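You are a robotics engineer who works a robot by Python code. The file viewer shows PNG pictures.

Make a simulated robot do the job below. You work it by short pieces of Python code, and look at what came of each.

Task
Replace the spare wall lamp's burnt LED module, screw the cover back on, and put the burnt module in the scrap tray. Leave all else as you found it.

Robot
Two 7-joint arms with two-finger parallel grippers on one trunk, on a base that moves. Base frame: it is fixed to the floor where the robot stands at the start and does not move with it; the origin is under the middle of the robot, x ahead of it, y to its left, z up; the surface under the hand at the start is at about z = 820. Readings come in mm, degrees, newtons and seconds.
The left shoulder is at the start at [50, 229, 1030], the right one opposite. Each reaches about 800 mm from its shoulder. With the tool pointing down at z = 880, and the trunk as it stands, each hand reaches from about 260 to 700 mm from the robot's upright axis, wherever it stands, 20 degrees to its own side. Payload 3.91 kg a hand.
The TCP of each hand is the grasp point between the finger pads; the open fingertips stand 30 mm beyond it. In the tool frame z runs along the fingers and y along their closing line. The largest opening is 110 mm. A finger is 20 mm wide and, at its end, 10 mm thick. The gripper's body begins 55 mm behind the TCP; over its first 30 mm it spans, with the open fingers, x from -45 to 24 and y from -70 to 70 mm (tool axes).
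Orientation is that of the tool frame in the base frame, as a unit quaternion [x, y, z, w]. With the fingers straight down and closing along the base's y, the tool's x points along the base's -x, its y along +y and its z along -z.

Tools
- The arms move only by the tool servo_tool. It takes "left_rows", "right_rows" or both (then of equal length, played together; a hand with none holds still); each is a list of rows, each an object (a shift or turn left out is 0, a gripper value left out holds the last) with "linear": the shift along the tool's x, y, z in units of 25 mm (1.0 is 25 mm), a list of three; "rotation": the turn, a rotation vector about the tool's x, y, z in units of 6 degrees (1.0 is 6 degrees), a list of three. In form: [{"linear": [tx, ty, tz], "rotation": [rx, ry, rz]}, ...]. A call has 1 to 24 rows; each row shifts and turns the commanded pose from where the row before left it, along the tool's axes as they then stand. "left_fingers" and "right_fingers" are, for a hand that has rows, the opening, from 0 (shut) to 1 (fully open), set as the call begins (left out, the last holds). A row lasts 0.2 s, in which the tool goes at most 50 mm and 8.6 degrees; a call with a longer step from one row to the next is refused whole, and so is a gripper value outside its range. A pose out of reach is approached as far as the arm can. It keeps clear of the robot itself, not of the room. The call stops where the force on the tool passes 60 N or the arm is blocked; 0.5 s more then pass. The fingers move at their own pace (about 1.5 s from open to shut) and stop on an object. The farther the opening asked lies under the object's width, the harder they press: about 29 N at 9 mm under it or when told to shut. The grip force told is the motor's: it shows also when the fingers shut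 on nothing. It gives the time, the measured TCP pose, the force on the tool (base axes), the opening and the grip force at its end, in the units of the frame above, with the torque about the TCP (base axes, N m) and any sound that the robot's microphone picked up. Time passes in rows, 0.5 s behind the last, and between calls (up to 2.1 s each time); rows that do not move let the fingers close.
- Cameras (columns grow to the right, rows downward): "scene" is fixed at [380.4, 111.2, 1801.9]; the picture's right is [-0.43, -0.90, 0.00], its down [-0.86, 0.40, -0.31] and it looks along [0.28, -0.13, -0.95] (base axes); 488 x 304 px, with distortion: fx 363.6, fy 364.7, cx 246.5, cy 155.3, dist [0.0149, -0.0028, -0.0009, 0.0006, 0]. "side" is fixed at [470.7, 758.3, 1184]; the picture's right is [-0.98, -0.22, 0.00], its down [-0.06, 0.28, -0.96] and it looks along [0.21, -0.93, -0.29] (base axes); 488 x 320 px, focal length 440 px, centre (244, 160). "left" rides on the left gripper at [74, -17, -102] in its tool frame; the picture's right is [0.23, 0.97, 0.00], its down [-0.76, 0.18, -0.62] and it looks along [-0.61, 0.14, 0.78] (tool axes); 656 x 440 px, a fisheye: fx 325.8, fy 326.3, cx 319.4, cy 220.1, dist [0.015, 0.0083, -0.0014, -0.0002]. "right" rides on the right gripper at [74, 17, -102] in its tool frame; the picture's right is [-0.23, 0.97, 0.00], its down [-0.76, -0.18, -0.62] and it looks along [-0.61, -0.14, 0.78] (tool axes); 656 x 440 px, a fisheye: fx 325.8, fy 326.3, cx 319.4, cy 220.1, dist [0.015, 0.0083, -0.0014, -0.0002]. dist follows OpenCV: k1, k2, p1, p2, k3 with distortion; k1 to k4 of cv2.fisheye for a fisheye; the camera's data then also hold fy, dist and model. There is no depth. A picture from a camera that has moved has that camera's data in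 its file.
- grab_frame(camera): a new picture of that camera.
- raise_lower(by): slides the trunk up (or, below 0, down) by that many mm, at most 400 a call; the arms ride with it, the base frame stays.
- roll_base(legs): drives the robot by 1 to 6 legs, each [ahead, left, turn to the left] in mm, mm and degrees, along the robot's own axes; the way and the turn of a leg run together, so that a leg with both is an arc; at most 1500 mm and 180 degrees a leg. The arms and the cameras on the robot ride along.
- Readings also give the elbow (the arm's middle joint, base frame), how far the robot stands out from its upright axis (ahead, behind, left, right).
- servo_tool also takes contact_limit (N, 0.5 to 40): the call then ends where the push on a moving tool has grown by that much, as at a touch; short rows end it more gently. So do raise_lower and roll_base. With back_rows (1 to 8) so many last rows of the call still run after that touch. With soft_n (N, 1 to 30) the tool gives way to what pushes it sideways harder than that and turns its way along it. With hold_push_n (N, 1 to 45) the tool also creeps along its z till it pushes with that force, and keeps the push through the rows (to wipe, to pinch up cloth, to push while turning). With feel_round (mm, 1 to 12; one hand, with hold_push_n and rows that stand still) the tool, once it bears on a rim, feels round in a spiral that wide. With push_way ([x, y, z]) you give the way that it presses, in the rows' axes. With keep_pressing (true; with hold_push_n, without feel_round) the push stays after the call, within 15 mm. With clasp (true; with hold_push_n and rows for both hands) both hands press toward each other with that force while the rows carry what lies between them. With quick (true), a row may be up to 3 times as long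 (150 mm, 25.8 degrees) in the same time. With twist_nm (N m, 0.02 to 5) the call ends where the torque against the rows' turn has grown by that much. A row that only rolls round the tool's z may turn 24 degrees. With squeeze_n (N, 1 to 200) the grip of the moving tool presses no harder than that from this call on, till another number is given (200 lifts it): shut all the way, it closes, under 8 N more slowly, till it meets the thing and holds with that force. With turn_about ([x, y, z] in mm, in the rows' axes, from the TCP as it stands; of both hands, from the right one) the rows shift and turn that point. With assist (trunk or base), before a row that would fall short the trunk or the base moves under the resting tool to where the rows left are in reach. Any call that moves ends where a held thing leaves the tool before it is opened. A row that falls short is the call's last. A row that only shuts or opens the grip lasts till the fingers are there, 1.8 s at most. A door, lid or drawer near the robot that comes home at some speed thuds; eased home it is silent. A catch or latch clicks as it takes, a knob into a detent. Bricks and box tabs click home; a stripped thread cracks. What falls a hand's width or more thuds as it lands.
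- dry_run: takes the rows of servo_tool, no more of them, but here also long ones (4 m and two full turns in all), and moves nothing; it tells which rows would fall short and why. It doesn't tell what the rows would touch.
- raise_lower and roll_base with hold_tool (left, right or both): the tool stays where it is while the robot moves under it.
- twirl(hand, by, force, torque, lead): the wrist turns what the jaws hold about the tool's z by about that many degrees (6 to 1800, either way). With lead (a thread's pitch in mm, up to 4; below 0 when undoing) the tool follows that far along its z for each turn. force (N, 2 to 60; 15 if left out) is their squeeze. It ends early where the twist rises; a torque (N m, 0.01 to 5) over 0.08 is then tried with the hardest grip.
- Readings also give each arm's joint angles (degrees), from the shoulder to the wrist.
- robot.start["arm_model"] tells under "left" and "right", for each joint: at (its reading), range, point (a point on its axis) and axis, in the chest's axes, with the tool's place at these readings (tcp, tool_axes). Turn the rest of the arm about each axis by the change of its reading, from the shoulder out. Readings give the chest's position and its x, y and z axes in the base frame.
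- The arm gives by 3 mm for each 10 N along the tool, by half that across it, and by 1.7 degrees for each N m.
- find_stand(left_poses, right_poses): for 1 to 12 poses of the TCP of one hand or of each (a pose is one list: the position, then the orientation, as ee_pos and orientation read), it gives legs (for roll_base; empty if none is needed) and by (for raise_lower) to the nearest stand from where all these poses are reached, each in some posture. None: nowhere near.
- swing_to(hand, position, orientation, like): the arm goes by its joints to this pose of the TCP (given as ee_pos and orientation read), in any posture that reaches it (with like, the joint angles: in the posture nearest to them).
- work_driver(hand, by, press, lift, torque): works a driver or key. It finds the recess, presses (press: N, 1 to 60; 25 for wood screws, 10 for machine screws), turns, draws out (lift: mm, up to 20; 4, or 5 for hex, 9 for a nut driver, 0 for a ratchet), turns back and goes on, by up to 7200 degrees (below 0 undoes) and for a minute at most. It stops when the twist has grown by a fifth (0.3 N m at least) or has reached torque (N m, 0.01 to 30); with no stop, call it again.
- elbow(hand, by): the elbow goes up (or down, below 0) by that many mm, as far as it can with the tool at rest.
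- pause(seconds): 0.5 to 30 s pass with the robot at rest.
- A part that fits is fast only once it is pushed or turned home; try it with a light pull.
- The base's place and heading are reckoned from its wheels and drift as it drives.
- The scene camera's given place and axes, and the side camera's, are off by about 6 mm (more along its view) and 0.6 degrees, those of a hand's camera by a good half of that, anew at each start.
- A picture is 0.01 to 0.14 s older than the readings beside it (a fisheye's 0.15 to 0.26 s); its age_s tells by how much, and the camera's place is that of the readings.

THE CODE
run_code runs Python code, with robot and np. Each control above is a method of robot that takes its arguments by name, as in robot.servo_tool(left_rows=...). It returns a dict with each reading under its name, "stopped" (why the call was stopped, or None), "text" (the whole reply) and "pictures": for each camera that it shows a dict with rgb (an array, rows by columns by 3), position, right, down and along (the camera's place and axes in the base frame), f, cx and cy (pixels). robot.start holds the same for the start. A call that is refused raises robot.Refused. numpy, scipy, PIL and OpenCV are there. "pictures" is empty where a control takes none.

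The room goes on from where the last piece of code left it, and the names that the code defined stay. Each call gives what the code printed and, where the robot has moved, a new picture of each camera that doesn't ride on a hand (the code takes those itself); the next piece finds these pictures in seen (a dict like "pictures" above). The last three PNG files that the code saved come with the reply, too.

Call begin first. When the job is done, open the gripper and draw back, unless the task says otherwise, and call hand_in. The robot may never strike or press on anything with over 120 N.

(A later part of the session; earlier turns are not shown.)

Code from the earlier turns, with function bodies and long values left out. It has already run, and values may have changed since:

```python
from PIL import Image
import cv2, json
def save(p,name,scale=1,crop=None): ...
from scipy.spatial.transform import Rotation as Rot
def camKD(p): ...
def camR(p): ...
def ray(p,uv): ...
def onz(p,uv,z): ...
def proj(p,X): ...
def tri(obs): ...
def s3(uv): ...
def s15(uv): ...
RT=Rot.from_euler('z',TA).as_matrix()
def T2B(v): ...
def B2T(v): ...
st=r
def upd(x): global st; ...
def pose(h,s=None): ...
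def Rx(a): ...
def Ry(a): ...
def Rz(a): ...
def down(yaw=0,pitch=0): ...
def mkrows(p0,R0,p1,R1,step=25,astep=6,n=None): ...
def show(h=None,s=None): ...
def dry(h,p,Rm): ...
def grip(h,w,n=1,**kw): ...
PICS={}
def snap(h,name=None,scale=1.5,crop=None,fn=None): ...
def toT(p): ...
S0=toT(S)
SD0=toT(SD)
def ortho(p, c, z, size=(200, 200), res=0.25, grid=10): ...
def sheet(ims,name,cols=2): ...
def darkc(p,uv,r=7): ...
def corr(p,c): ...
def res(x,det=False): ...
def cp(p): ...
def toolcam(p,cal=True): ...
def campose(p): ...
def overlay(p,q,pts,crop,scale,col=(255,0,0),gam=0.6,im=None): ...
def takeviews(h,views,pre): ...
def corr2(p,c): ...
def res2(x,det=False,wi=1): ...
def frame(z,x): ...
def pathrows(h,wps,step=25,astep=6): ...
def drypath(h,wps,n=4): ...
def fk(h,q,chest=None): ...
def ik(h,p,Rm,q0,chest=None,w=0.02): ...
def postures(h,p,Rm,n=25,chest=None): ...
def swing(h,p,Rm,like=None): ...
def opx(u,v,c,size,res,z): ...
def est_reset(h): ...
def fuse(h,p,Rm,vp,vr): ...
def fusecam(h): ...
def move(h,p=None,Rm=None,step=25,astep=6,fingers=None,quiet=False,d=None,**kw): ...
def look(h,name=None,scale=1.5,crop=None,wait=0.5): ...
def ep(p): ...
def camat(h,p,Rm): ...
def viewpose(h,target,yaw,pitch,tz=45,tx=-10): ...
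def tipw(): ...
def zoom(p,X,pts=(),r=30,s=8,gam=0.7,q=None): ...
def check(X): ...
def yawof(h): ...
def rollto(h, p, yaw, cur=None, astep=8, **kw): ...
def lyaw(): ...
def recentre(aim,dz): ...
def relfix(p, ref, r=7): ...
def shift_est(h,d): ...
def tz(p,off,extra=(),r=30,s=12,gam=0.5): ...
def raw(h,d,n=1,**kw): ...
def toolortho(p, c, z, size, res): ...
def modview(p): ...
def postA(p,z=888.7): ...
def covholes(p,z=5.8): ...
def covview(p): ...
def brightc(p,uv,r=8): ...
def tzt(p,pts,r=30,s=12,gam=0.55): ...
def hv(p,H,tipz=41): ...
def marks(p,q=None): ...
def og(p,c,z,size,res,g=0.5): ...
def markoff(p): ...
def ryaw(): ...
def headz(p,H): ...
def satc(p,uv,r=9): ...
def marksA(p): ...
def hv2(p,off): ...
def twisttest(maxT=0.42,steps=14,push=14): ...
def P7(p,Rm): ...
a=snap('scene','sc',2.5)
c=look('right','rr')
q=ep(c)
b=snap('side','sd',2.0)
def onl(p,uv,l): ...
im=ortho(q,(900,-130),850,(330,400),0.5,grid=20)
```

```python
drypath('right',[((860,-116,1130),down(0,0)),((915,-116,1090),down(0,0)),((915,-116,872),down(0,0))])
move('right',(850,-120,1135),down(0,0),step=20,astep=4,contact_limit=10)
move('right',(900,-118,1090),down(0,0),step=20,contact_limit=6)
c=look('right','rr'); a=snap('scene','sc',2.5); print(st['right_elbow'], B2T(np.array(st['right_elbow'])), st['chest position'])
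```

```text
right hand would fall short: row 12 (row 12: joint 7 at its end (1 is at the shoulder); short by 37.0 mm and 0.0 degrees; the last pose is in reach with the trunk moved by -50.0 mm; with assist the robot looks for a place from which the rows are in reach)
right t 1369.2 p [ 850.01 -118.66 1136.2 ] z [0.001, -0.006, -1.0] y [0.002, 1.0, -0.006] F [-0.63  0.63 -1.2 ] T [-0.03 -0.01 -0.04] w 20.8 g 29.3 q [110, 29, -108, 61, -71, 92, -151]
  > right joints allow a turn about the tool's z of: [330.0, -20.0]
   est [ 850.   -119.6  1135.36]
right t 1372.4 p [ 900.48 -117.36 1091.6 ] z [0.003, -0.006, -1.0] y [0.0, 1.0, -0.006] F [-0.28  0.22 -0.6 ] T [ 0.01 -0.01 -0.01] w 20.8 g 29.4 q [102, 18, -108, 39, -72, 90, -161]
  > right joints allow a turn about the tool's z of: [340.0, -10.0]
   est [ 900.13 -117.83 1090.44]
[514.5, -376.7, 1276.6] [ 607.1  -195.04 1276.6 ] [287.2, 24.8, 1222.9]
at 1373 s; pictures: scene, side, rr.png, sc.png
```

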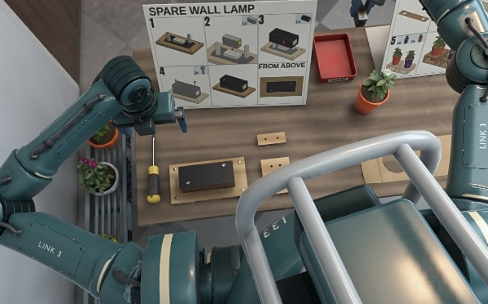

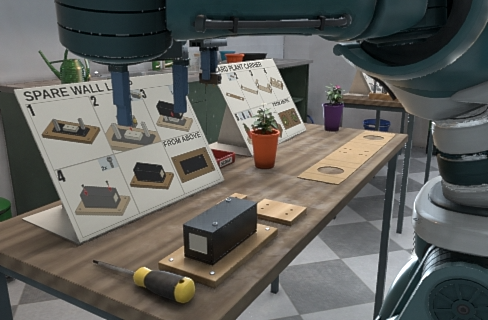

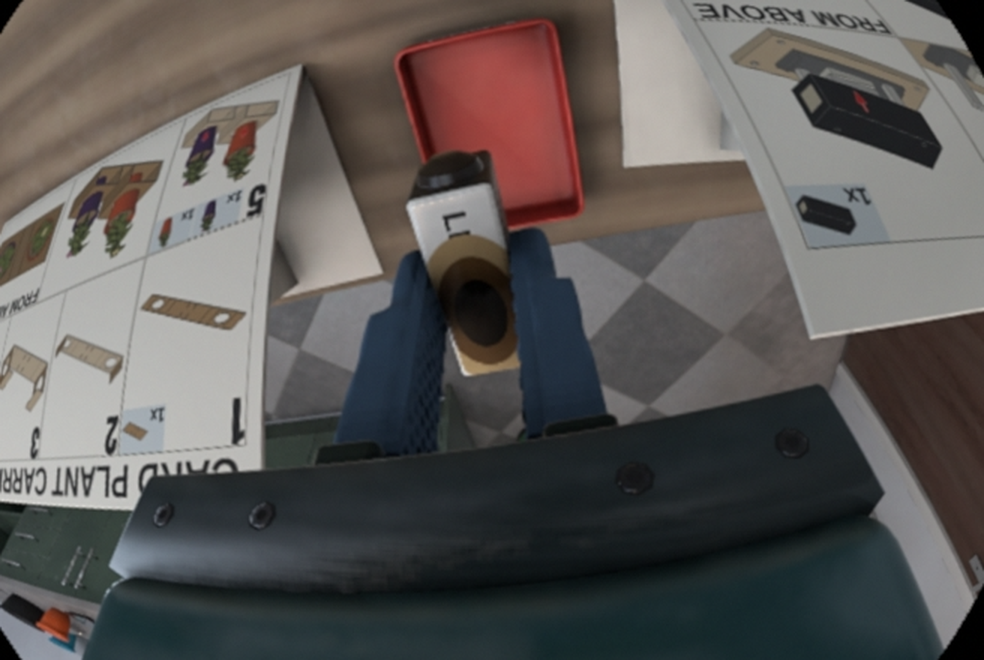

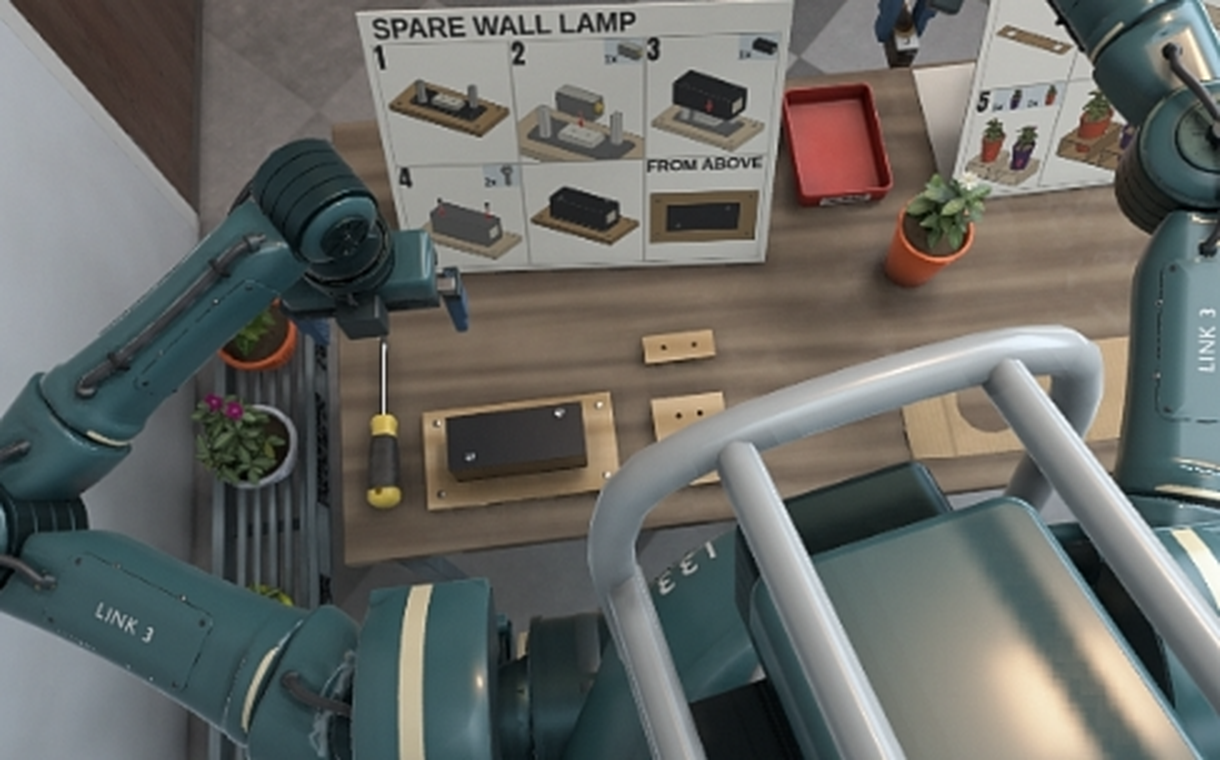

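```python
move('right',(860,-118,1110),down(0,0),step=20,contact_limit=10,quiet=True)
upd(robot.roll_base(legs=[[50,0,0]],contact_limit=10)); show(); print(B2T(np.array(st['chest position'])))
est_reset('left'); est_reset('right')
c2=look('right','rr'); q=ep(c2)
im=ortho(q,(920,-120),850,(260,400),0.5,grid=20); Image.fromarray(im).save('o.png')
drypath('right',[((915,-116,1050),down(0,0)),((915,-116,872),down(0,0))],n=8)
```

```text
left t 1376.7 p [ 693.41  384.74 1089.8 ] z [0.002, 0.002, -1.0] y [-0.0, -1.0, -0.002] F [-0.06  0.19  0.4 ] T [ 0.05 -0.    0.02] w 109.6 g 0.0 q [82, 64, -69, 121, 94, -104, -124]
right t 1376.7 p [ 909.49 -117.53 1109.5 ] z [0.006, 0.003, -1.0] y [0.0, 1.0, 0.003] F [0.19 0.06 0.5 ] T [-0.02 -0.01 -0.03] w 20.8 g 29.0 q [108, 28, -110, 59, -71, 88, -152]
[ 313.26  114.54 1220.9 ]
every row is in reach
at 1377 s; pictures: scene, side, rr.png, o.png
```

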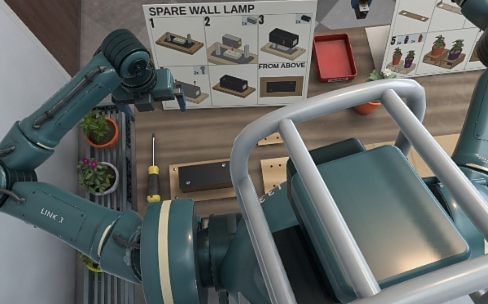

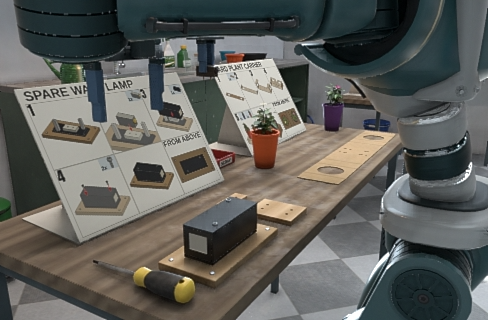

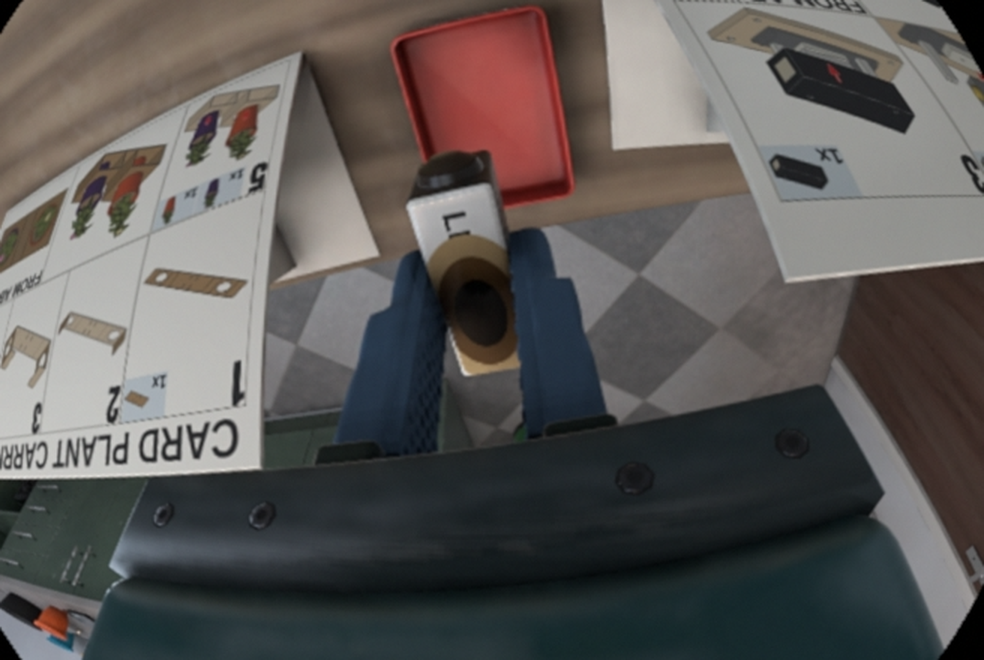

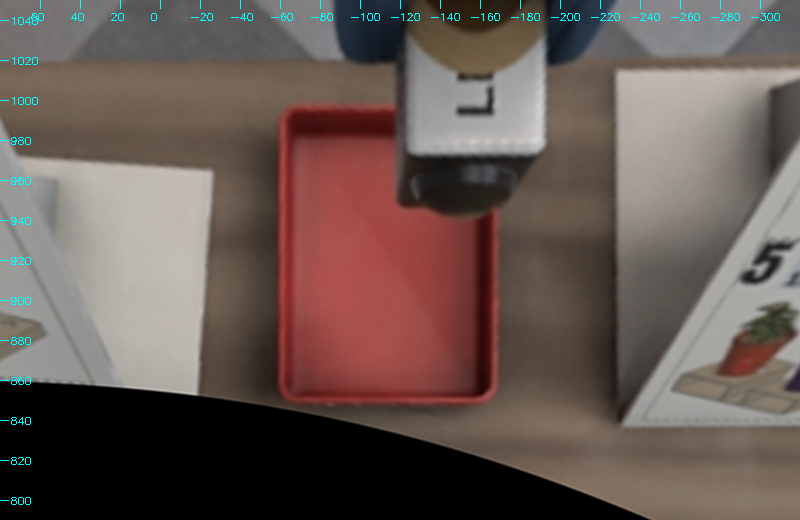

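```python
print(tri([(ep(c),np.array((811,337))/1.5),(ep(c2),np.array((785,281))/1.5)]))
print(tri([(ep(c),np.array((261,505))/1.5),(ep(c2),np.array((261,469))/1.5)]))
move('right',(918,-117,1080),down(0,0),step=15,contact_limit=4,quiet=True)
move('right',(918,-117,980),down(0,0),step=10,contact_limit=4)
c3=look('right','rr'); b=snap('side','sd',2.0); a=snap('scene','sc',2.5); print(B2T(np.array(st['right_elbow'])),B2T(np.array(st['chest position'])))
```

```text
(array([ 935.47,  -15.07, 1081.26]), [0.6549236530174738, 0.6549236530176518])
(array([1022.07, -270.  , 1057.24]), [0.29765949151899396, 0.29765949151884213])
right t 1383.5 p [ 917.62 -116.93  979.  ] z [0.004, 0.003, -1.0] y [0.0, 1.0, 0.003] F [-0.73  0.6  -0.8 ] T [0.   0.03 0.04] w 20.8 g 29.1 q [94, 27, -111, 57, -76, 76, -152]
  > right joints allow a turn about the tool's z of: [330.0, -20.0]
   est [ 917.89 -116.98  979.71]
[ 648.38 -237.06 1232.6 ] [ 313.8  114.5 1220.9]
at 1384 s; pictures: scene, side, rr.png, sd.png, sc.png
```

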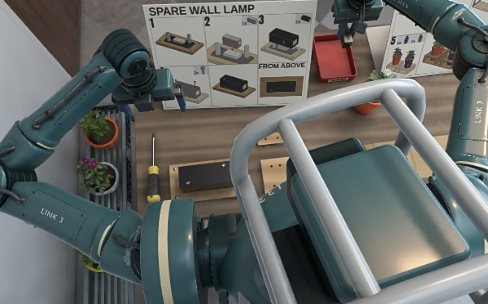

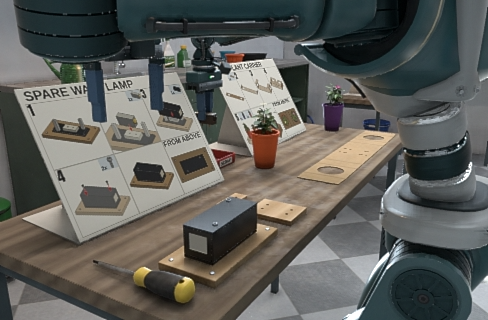

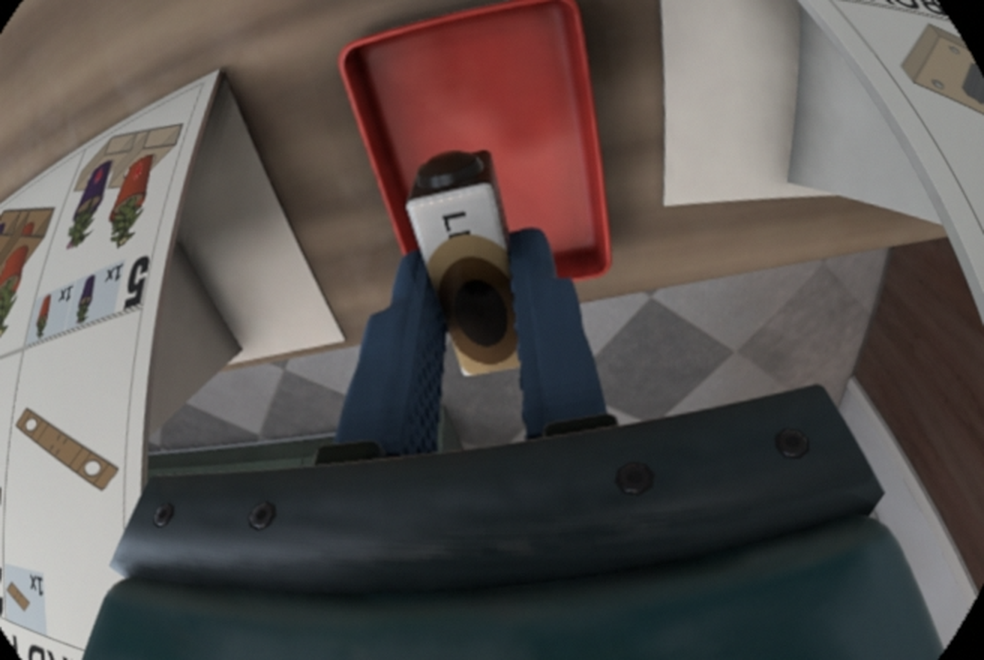

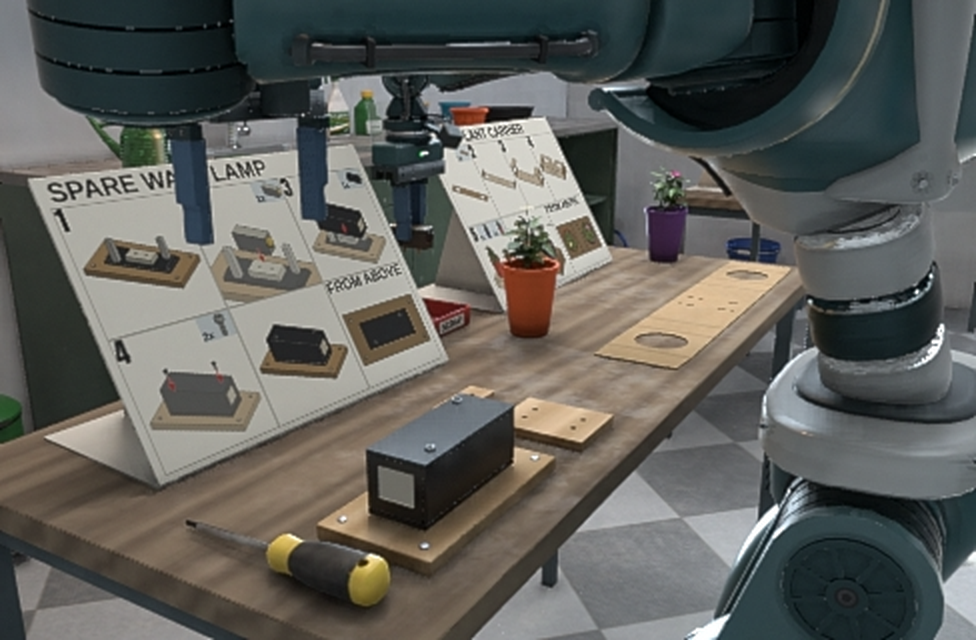

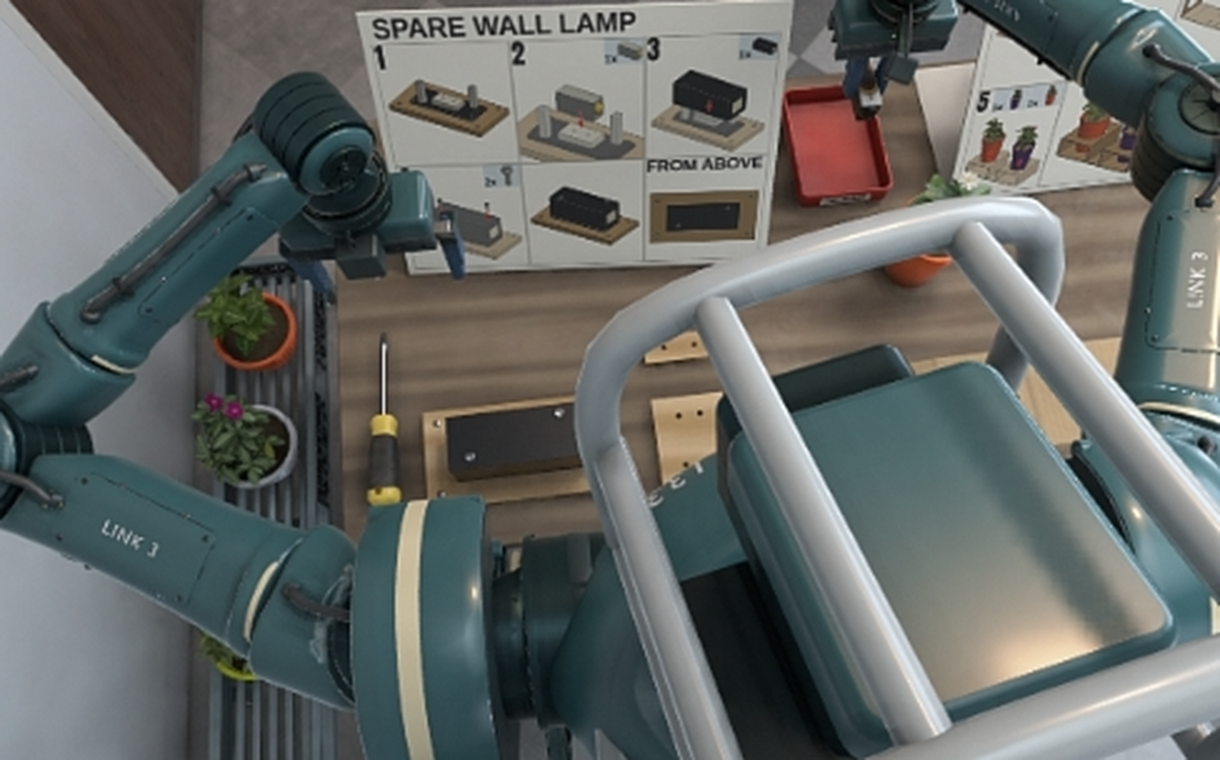

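```python
move('right',(918,-115,895),down(0,0),step=10,contact_limit=4)
if not st['stopped']:
    move('right',(918,-115,862),down(0,0),step=1.5,contact_limit=2.5)
c4=look('right','rr'); show('right'); b=snap('side','sd',2.0); a=snap('scene','sc',2.5); print(B2T(np.array(st['right_elbow'])),B2T(np.array(st['chest position'])))
```

```text
right t 1387.8 p [ 918.07 -114.47  895.8 ] z [-0.004, -0.003, -1.0] y [0.0, 1.0, -0.003] F [0.13 0.25 0.  ] T [0.04 0.01 0.02] w 20.8 g 28.7 q [85, 23, -112, 49, -78, 70, -155]
  > right joints allow a turn about the tool's z of: [330.0, -10.0]
   est [ 918.02 -114.88  895.18]
right t 1391.6 p [ 918.64 -113.64  875.5 ] z [-0.006, -0.001, -1.0] y [0.0, 1.0, -0.001] F [-0.03 -0.22  0.3 ] T [ 0.03 -0.01  0.04] w 20.8 g 28.9 q [84, 21, -114, 47, -76, 67, -156]
STOPPED stopped in row 17 (right hand): the force on the tool changed by as much as was asked; the commanded pose now lies on the row's line, as far along as the tool got
  > right joints allow a turn about the tool's z of: [330.0, -10.0]
  > stopped in row 17 (right hand): the force on the tool changed by as much as was asked; the commanded pose now lies on the row's line, as far along as the tool got
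   est [ 918.64 -113.64  875.5 ]
right t 1392.1 p [ 918.7  -113.83  875.5 ] z [-0.004, -0.001, -1.0] y [0.0, 1.0, -0.001] F [0.32 0.32 0.4 ] T [ 0.05 -0.    0.03] w 20.8 g 28.8 q [84, 21, -114, 47, -76, 67, -156]
  > left_mean force: [0.03, 0.29, -0.23]
  > right_mean force: [-0.13, 0.28, -0.09]
[ 659.87 -207.31 1180.5 ] [ 313.23  115.26 1222.3 ]
at 1392 s; pictures: scene, side, rr.png, sd.png, sc.png
```

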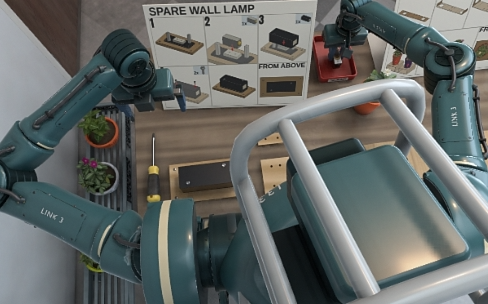

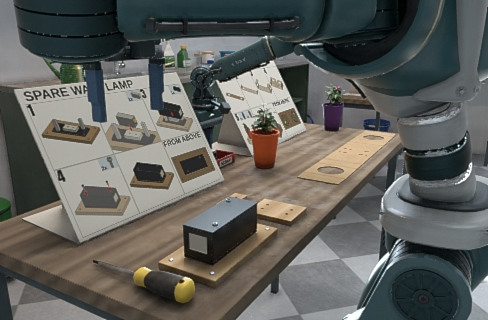

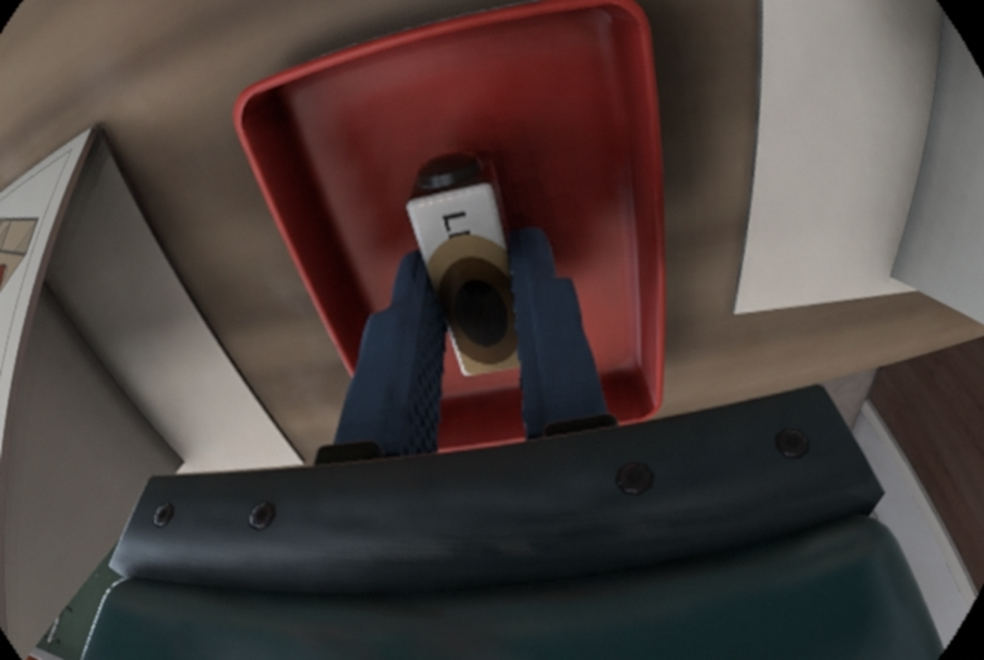

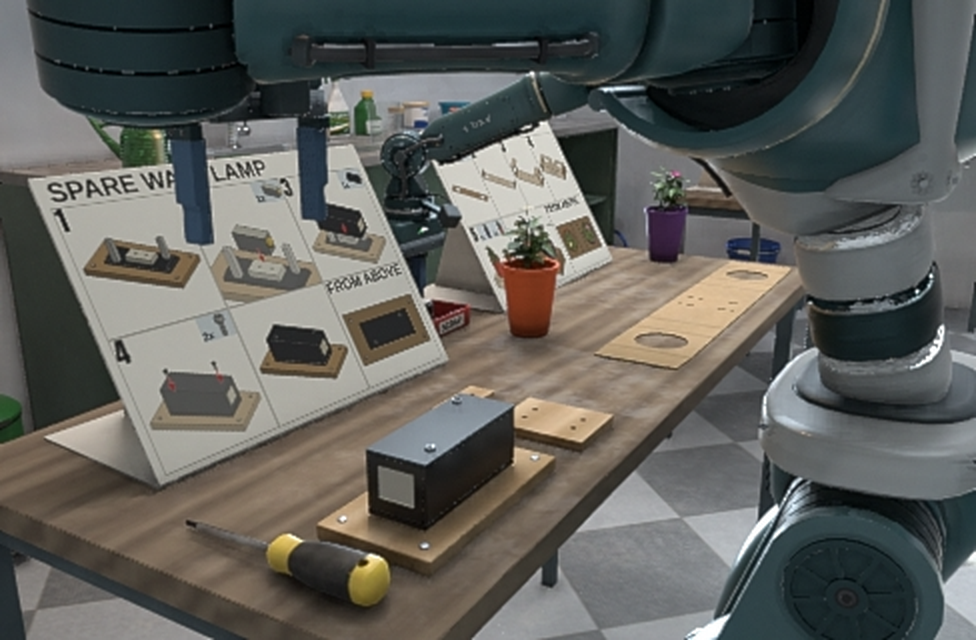

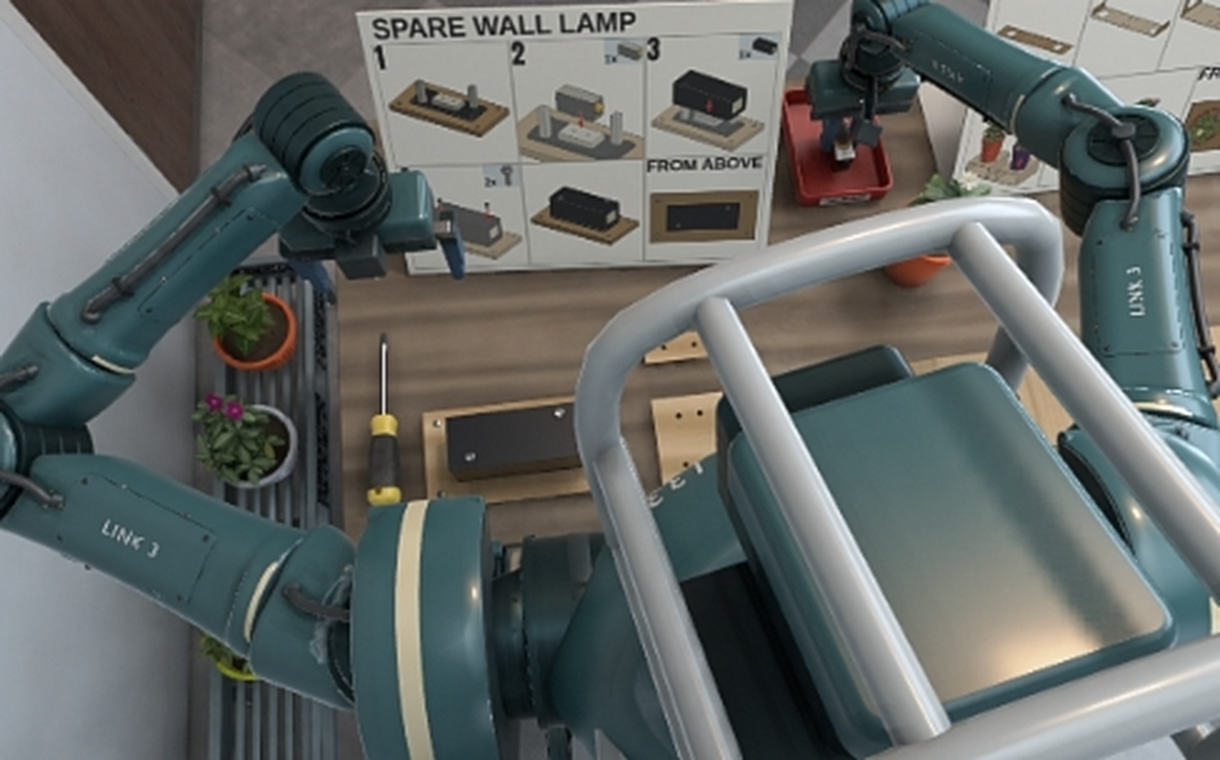

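```python
grip('right',32,n=4); p1=look('right')
grip('right',56,n=4); p2=look('right')
sheet([p1,p2],'x.png')
```

```text
right t 1393.3 p [ 918.64 -113.96  875.5 ] z [-0.004, -0.001, -1.0] y [0.0, 1.0, -0.001] F [-0.22 -0.6   0.4 ] T [-0.01 -0.   -0.03] w 32.0 g 0.1 q [84, 21, -114, 47, -76, 67, -156]
  > left_mean force: [0.08, -0.1, -0.43]
  > right_mean force: [-0.16, -0.15, -0.07]
  > right joints allow a turn about the tool's z of: [330.0, -10.0]
right t 1395.2 p [ 918.73 -113.93  875.4 ] z [-0.004, -0.001, -1.0] y [0.0, 1.0, -0.001] F [-0.03 -0.22  0.4 ] T [ 0.    0.02 -0.01] w 56.3 g 0.1 q [84, 21, -114, 47, -76, 67, -156]
  > left_mean force: [0.08, -0.23, 0.05]
  > right_mean force: [-0.17, 0.01, -0.04]
  > right joints allow a turn about the tool's z of: [330.0, -10.0]
at 1396 s; pictures: scene, side, x.png
```

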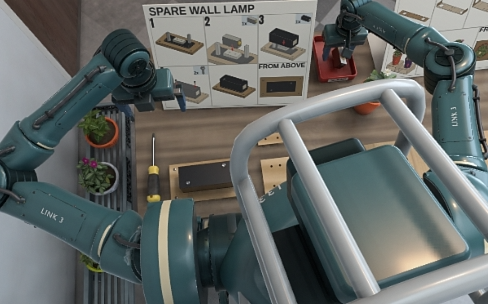

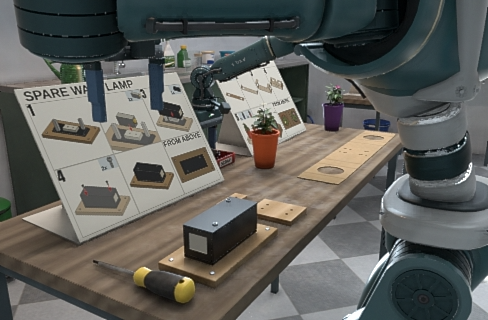

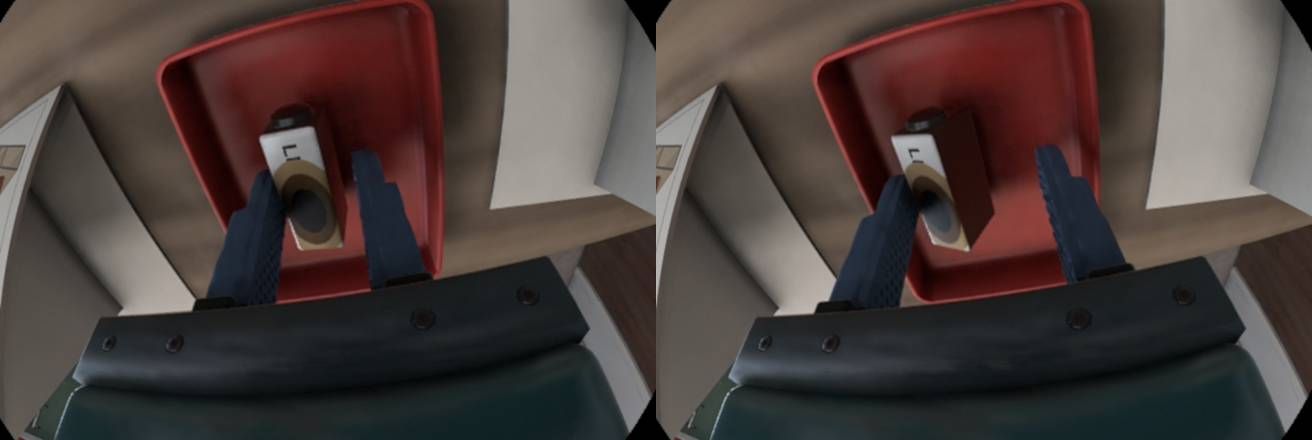

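```python
grip('right',68,n=3)
move('right',(918,-115,905),down(0,0),step=1.5); p1=look('right')
move('right',(918,-117,960),down(0,0),step=10,contact_limit=4); p2=look('right')
sheet([p1,p2],'x.png')
```

```text
right t 1396.7 p [ 918.73 -113.93  875.5 ] z [-0.004, -0.001, -1.0] y [0.0, 1.0, -0.001] F [ 0.06  0.13 -1.1 ] T [-0.   -0.03  0.01] w 68.2 g 0.1 q [84, 21, -114, 47, -76, 67, -156]
  > left_mean force: [-0.16, 0.06, 0.05]
  > right_mean force: [-0.29, 0.14, 0.04]
  > right joints allow a turn about the tool's z of: [330.0, -10.0]
right t 1401.1 p [ 915.95 -117.91  903.9 ] z [0.004, -0.001, -1.0] y [-0.002, 1.0, -0.001] F [-0.38 -0.13  0.4 ] T [0.03 0.01 0.02] w 68.2 g 0.0 q [87, 24, -114, 52, -76, 69, -154]
  > right joints allow a turn about the tool's z of: [330.0, -10.0]
   est [ 917.47 -115.75  904.72]
right t 1404.3 p [ 917.68 -118.07  961.9 ] z [0.004, -0.001, -1.0] y [-0.002, 1.0, -0.001] F [ 0.28 -0.22  0.2 ] T [0.04 0.03 0.  ] w 68.2 g 0.0 q [93, 26, -113, 56, -76, 74, -152]
  > right joints allow a turn about the tool's z of: [330.0, -20.0]
   est [ 917.94 -117.2   960.35]
at 1405 s; pictures: scene, side, x.png
```

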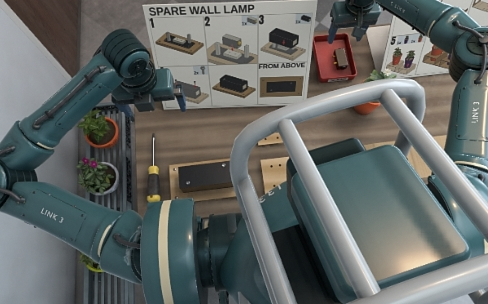

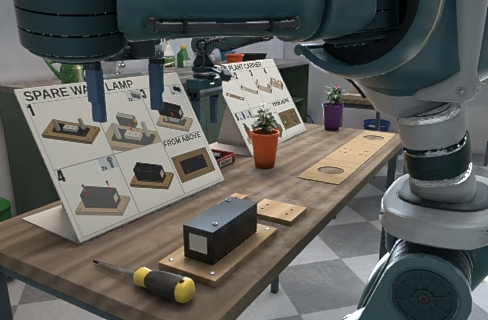

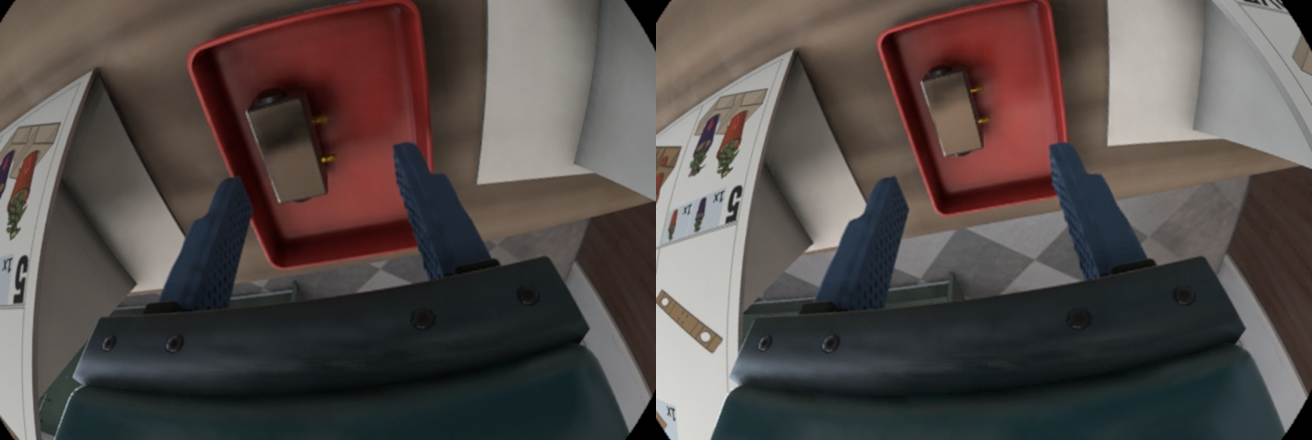

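```python
move('right',(910,-117,1125),down(0,0),step=15,contact_limit=6,quiet=True)
move('right',(800,-117,1135),down(0,0),step=20,contact_limit=8,fingers=1.0)
upd(robot.roll_base(legs=[[-260,0,0]],contact_limit=15)); show(); print(B2T(np.array(st['chest position'])))
est_reset('left'); est_reset('right')
a=snap('scene'); b=snap('side')
def up(p,s): return cv2.resize(np.asarray(p['rgb']).astype(np.uint8),None,fx=s,fy=s,interpolation=cv2.INTER_CUBIC)
sheet([up(S0,2),up(a,2)],'x.png',cols=1)
sheet([up(SD0,2),up(b,2)],'y.png',cols=1)
```

```text
right t 1416.6 p [ 798.63 -117.21 1135.4 ] z [-0.002, -0.002, -1.0] y [0.0, 1.0, -0.002] F [-0.06 -0.13 -0.1 ] T [ 0.01  0.03 -0.02] w 110.0 g 0.0 q [118, 44, -110, 93, -71, 89, -134]
  > right joints allow a turn about the tool's z of: [320.0, -40.0]
   est [ 799.52 -117.07 1135.14]
left t 1422.2 p [ 437.01  383.76 1090.5 ] z [0.002, 0.002, -1.0] y [-0.0, -1.0, -0.002] F [ 0.41 -0.28  0.3 ] T [ 0.03 -0.    0.01] w 109.6 g 0.1 q [82, 64, -69, 121, 94, -104, -124]
right t 1422.2 p [ 543.21 -116.39 1134.6 ] z [-0.002, -0.002, -1.0] y [0.0, 1.0, -0.002] F [-0.63  0.32  0.7 ] T [-0.03 -0.02  0.02] w 110.0 g 0.0 q [118, 44, -110, 93, -71, 89, -134]
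[  58.7   114.38 1220.8 ]
at 1422 s; pictures: scene, side, x.png, y.png
```

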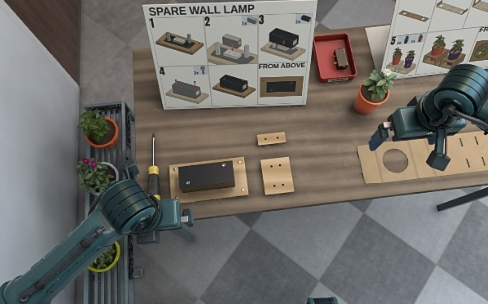

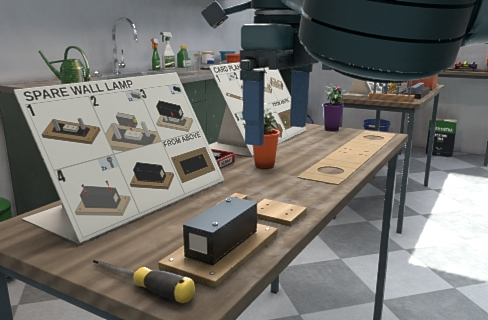

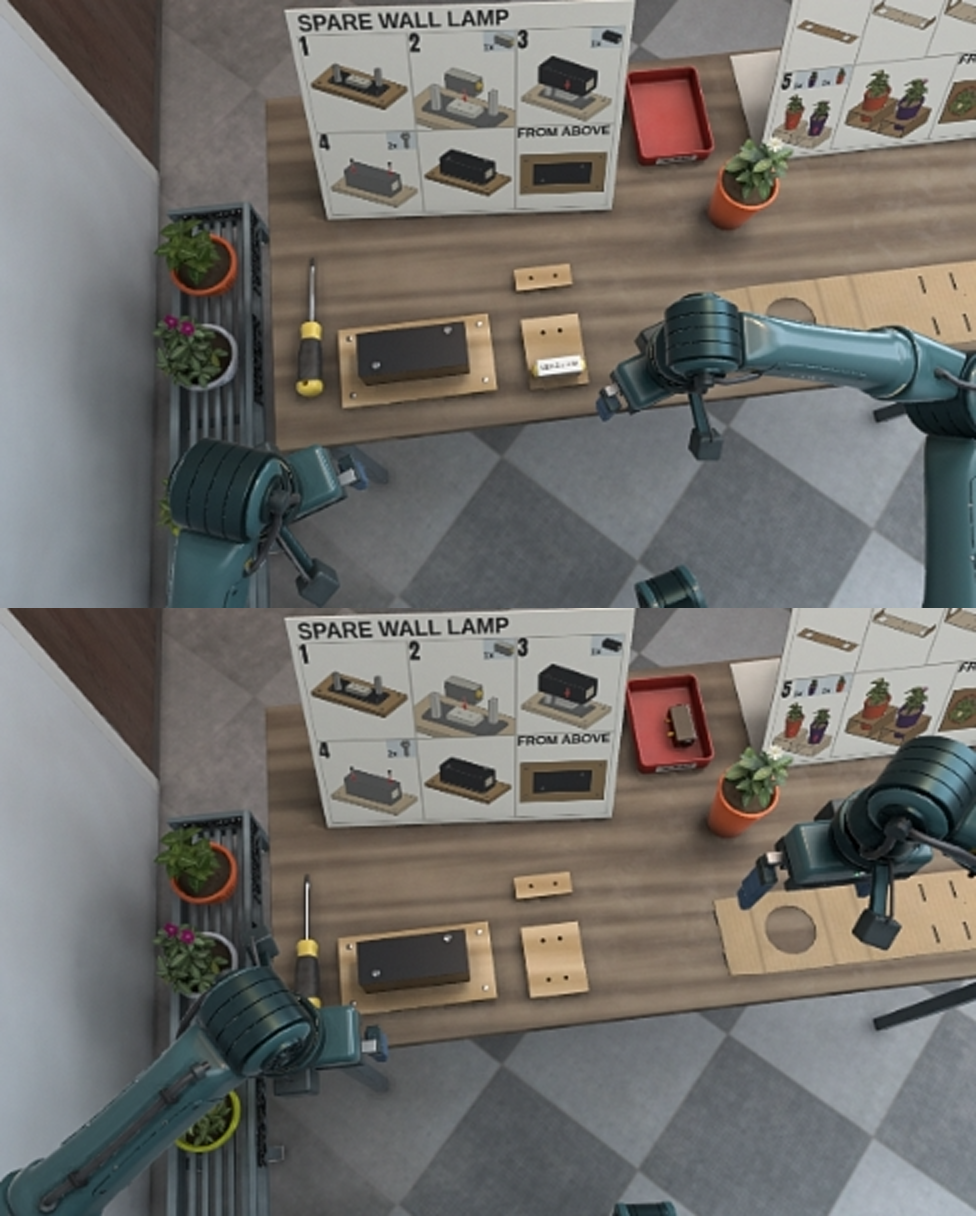

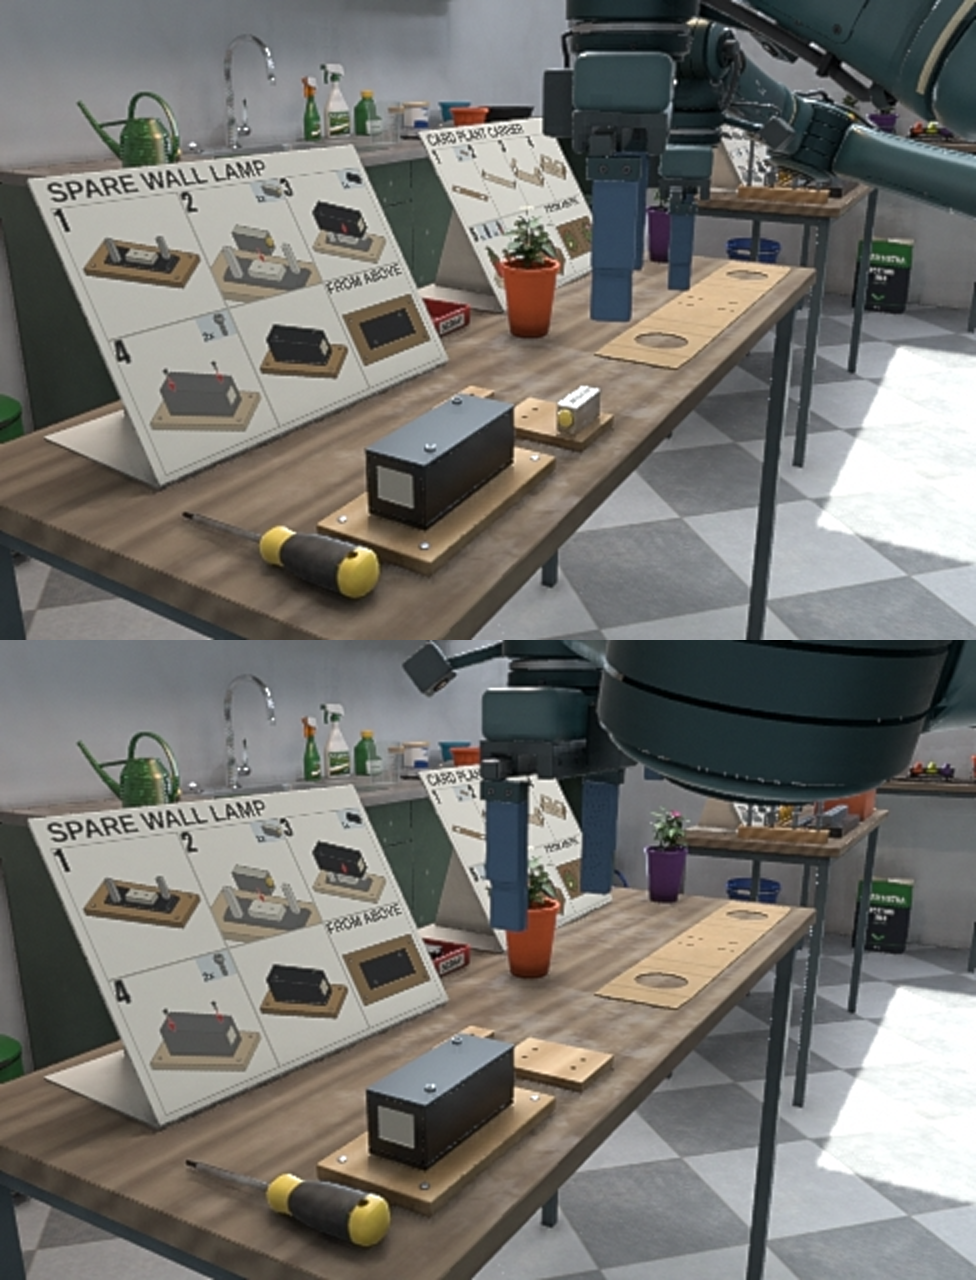

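```python
print(list(PICS.keys()))
def cr(p,box,s): 
    x0,y0,x1,y1=box; return cv2.resize(np.asarray(p['rgb']).astype(np.uint8)[y0:y1,x0:x1],None,fx=s,fy=s,interpolation=cv2.INTER_CUBIC)
sheet([cr(SD0,(150,185,290,290),5),cr(b,(150,185,290,290),5)],'x.png')
```

```text
['a1', 'r0', 'r1', 'r2', 'r3', 'r4', 'r5', 'l0', 'l1', 'l2', 'l3', 'l4', 'l5', 'l6', 'lt', 'lc0', 'lc1', 'lc2', 'lc3', 'lc4', 'lc5', 'rc0', 'rc1', 'rc2', 'rc3', 'rc4', 'rc5', 'g1', 'g2', 'd1', 'd2', 'd3', 'h1', 'h2', 'h3', 'h4', 'h5', 'h6', 'h7', 'v1', 'v2', 'A2', 'A3', 'B0', 'B1', 'B2', 's1', 'sb_held', 'sb1', 'sb2', 'sa_held', 'park', 'free', 'c0', 'c1', 'cov_grip0', 'cov_up', 'sd', 'cov_down', 'm0', 'm1', 'm2', 'm3', 'bm0', 'bm1', 'bm2', 'bm3', 'bm4', 'k0', 'k1', 'nm0', 'nm1', 'nm2', 'nm3', 'nm4', 'nm5', 'cv0', 'cv1', 'cv2', 'cv3', 'cv4', 'cv5', 'cv6', 'cv7', 'hB', 'hA', 'c2', 'pk1', 'pk2', 'iB0', 'iB1', 'iB2', 'iB3', 'iB4', 'iB5', 'tB0', 'tB1', 'tB2', 'pk3', 'pk4', 'iA0', 'iA1', 'iA2', 'tA0', 'tA1', 'tA2', 'A4', 'A5', 'A6', 'A7', 'B4', 'B5', 'B6', 'B7', 'h8', 'h9', 'ty0', 'ty1', 'sc', 'rr']
at 1422 s; pictures: x.png
```

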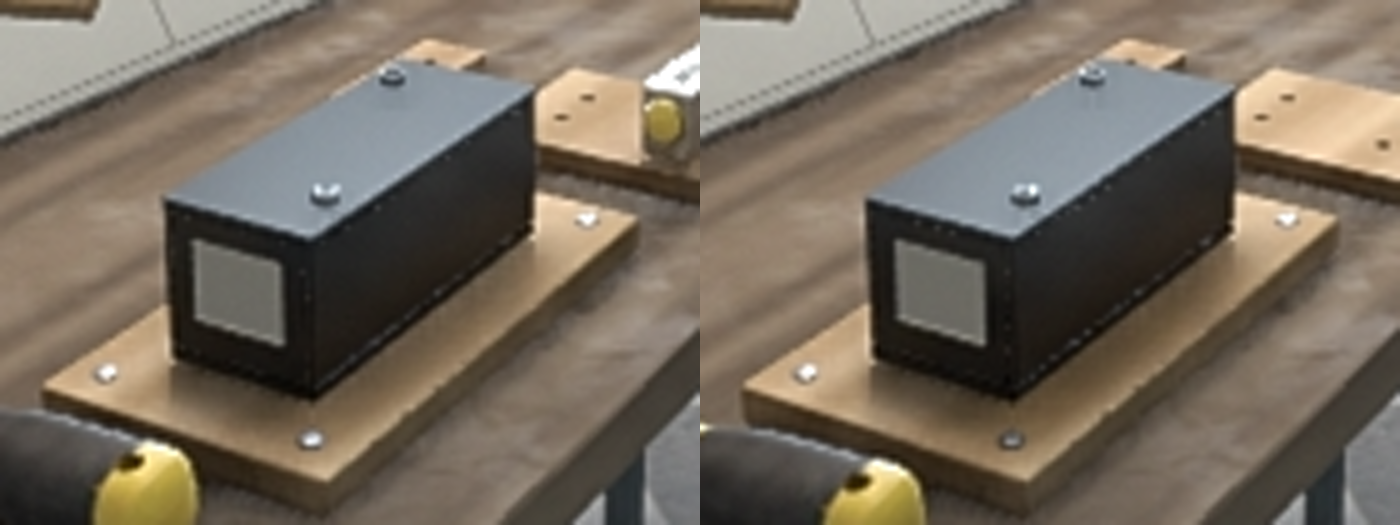

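```python
sheet([PICS[k] for k in ['m0','m1','bm0','nm3','nm4','nm5']],'x.png',cols=2)
```

```text
at 1422 s; pictures: x.png
```

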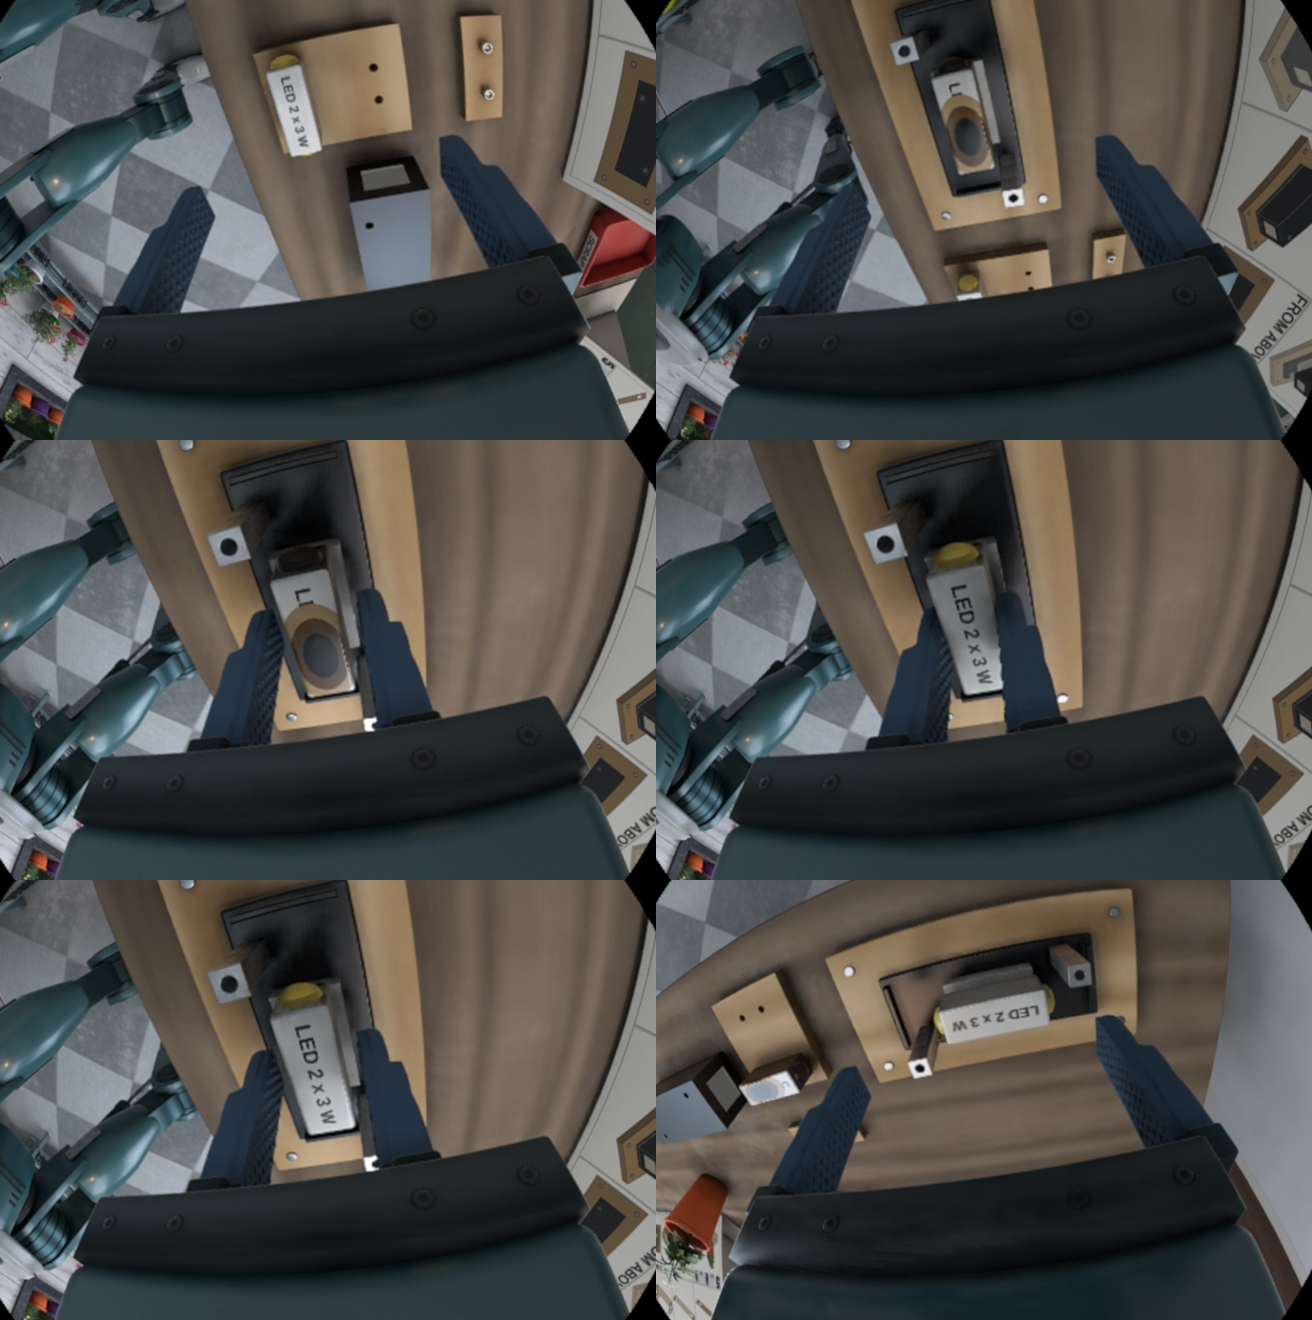

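Request:
hand_in()

```text
Handed in.
```

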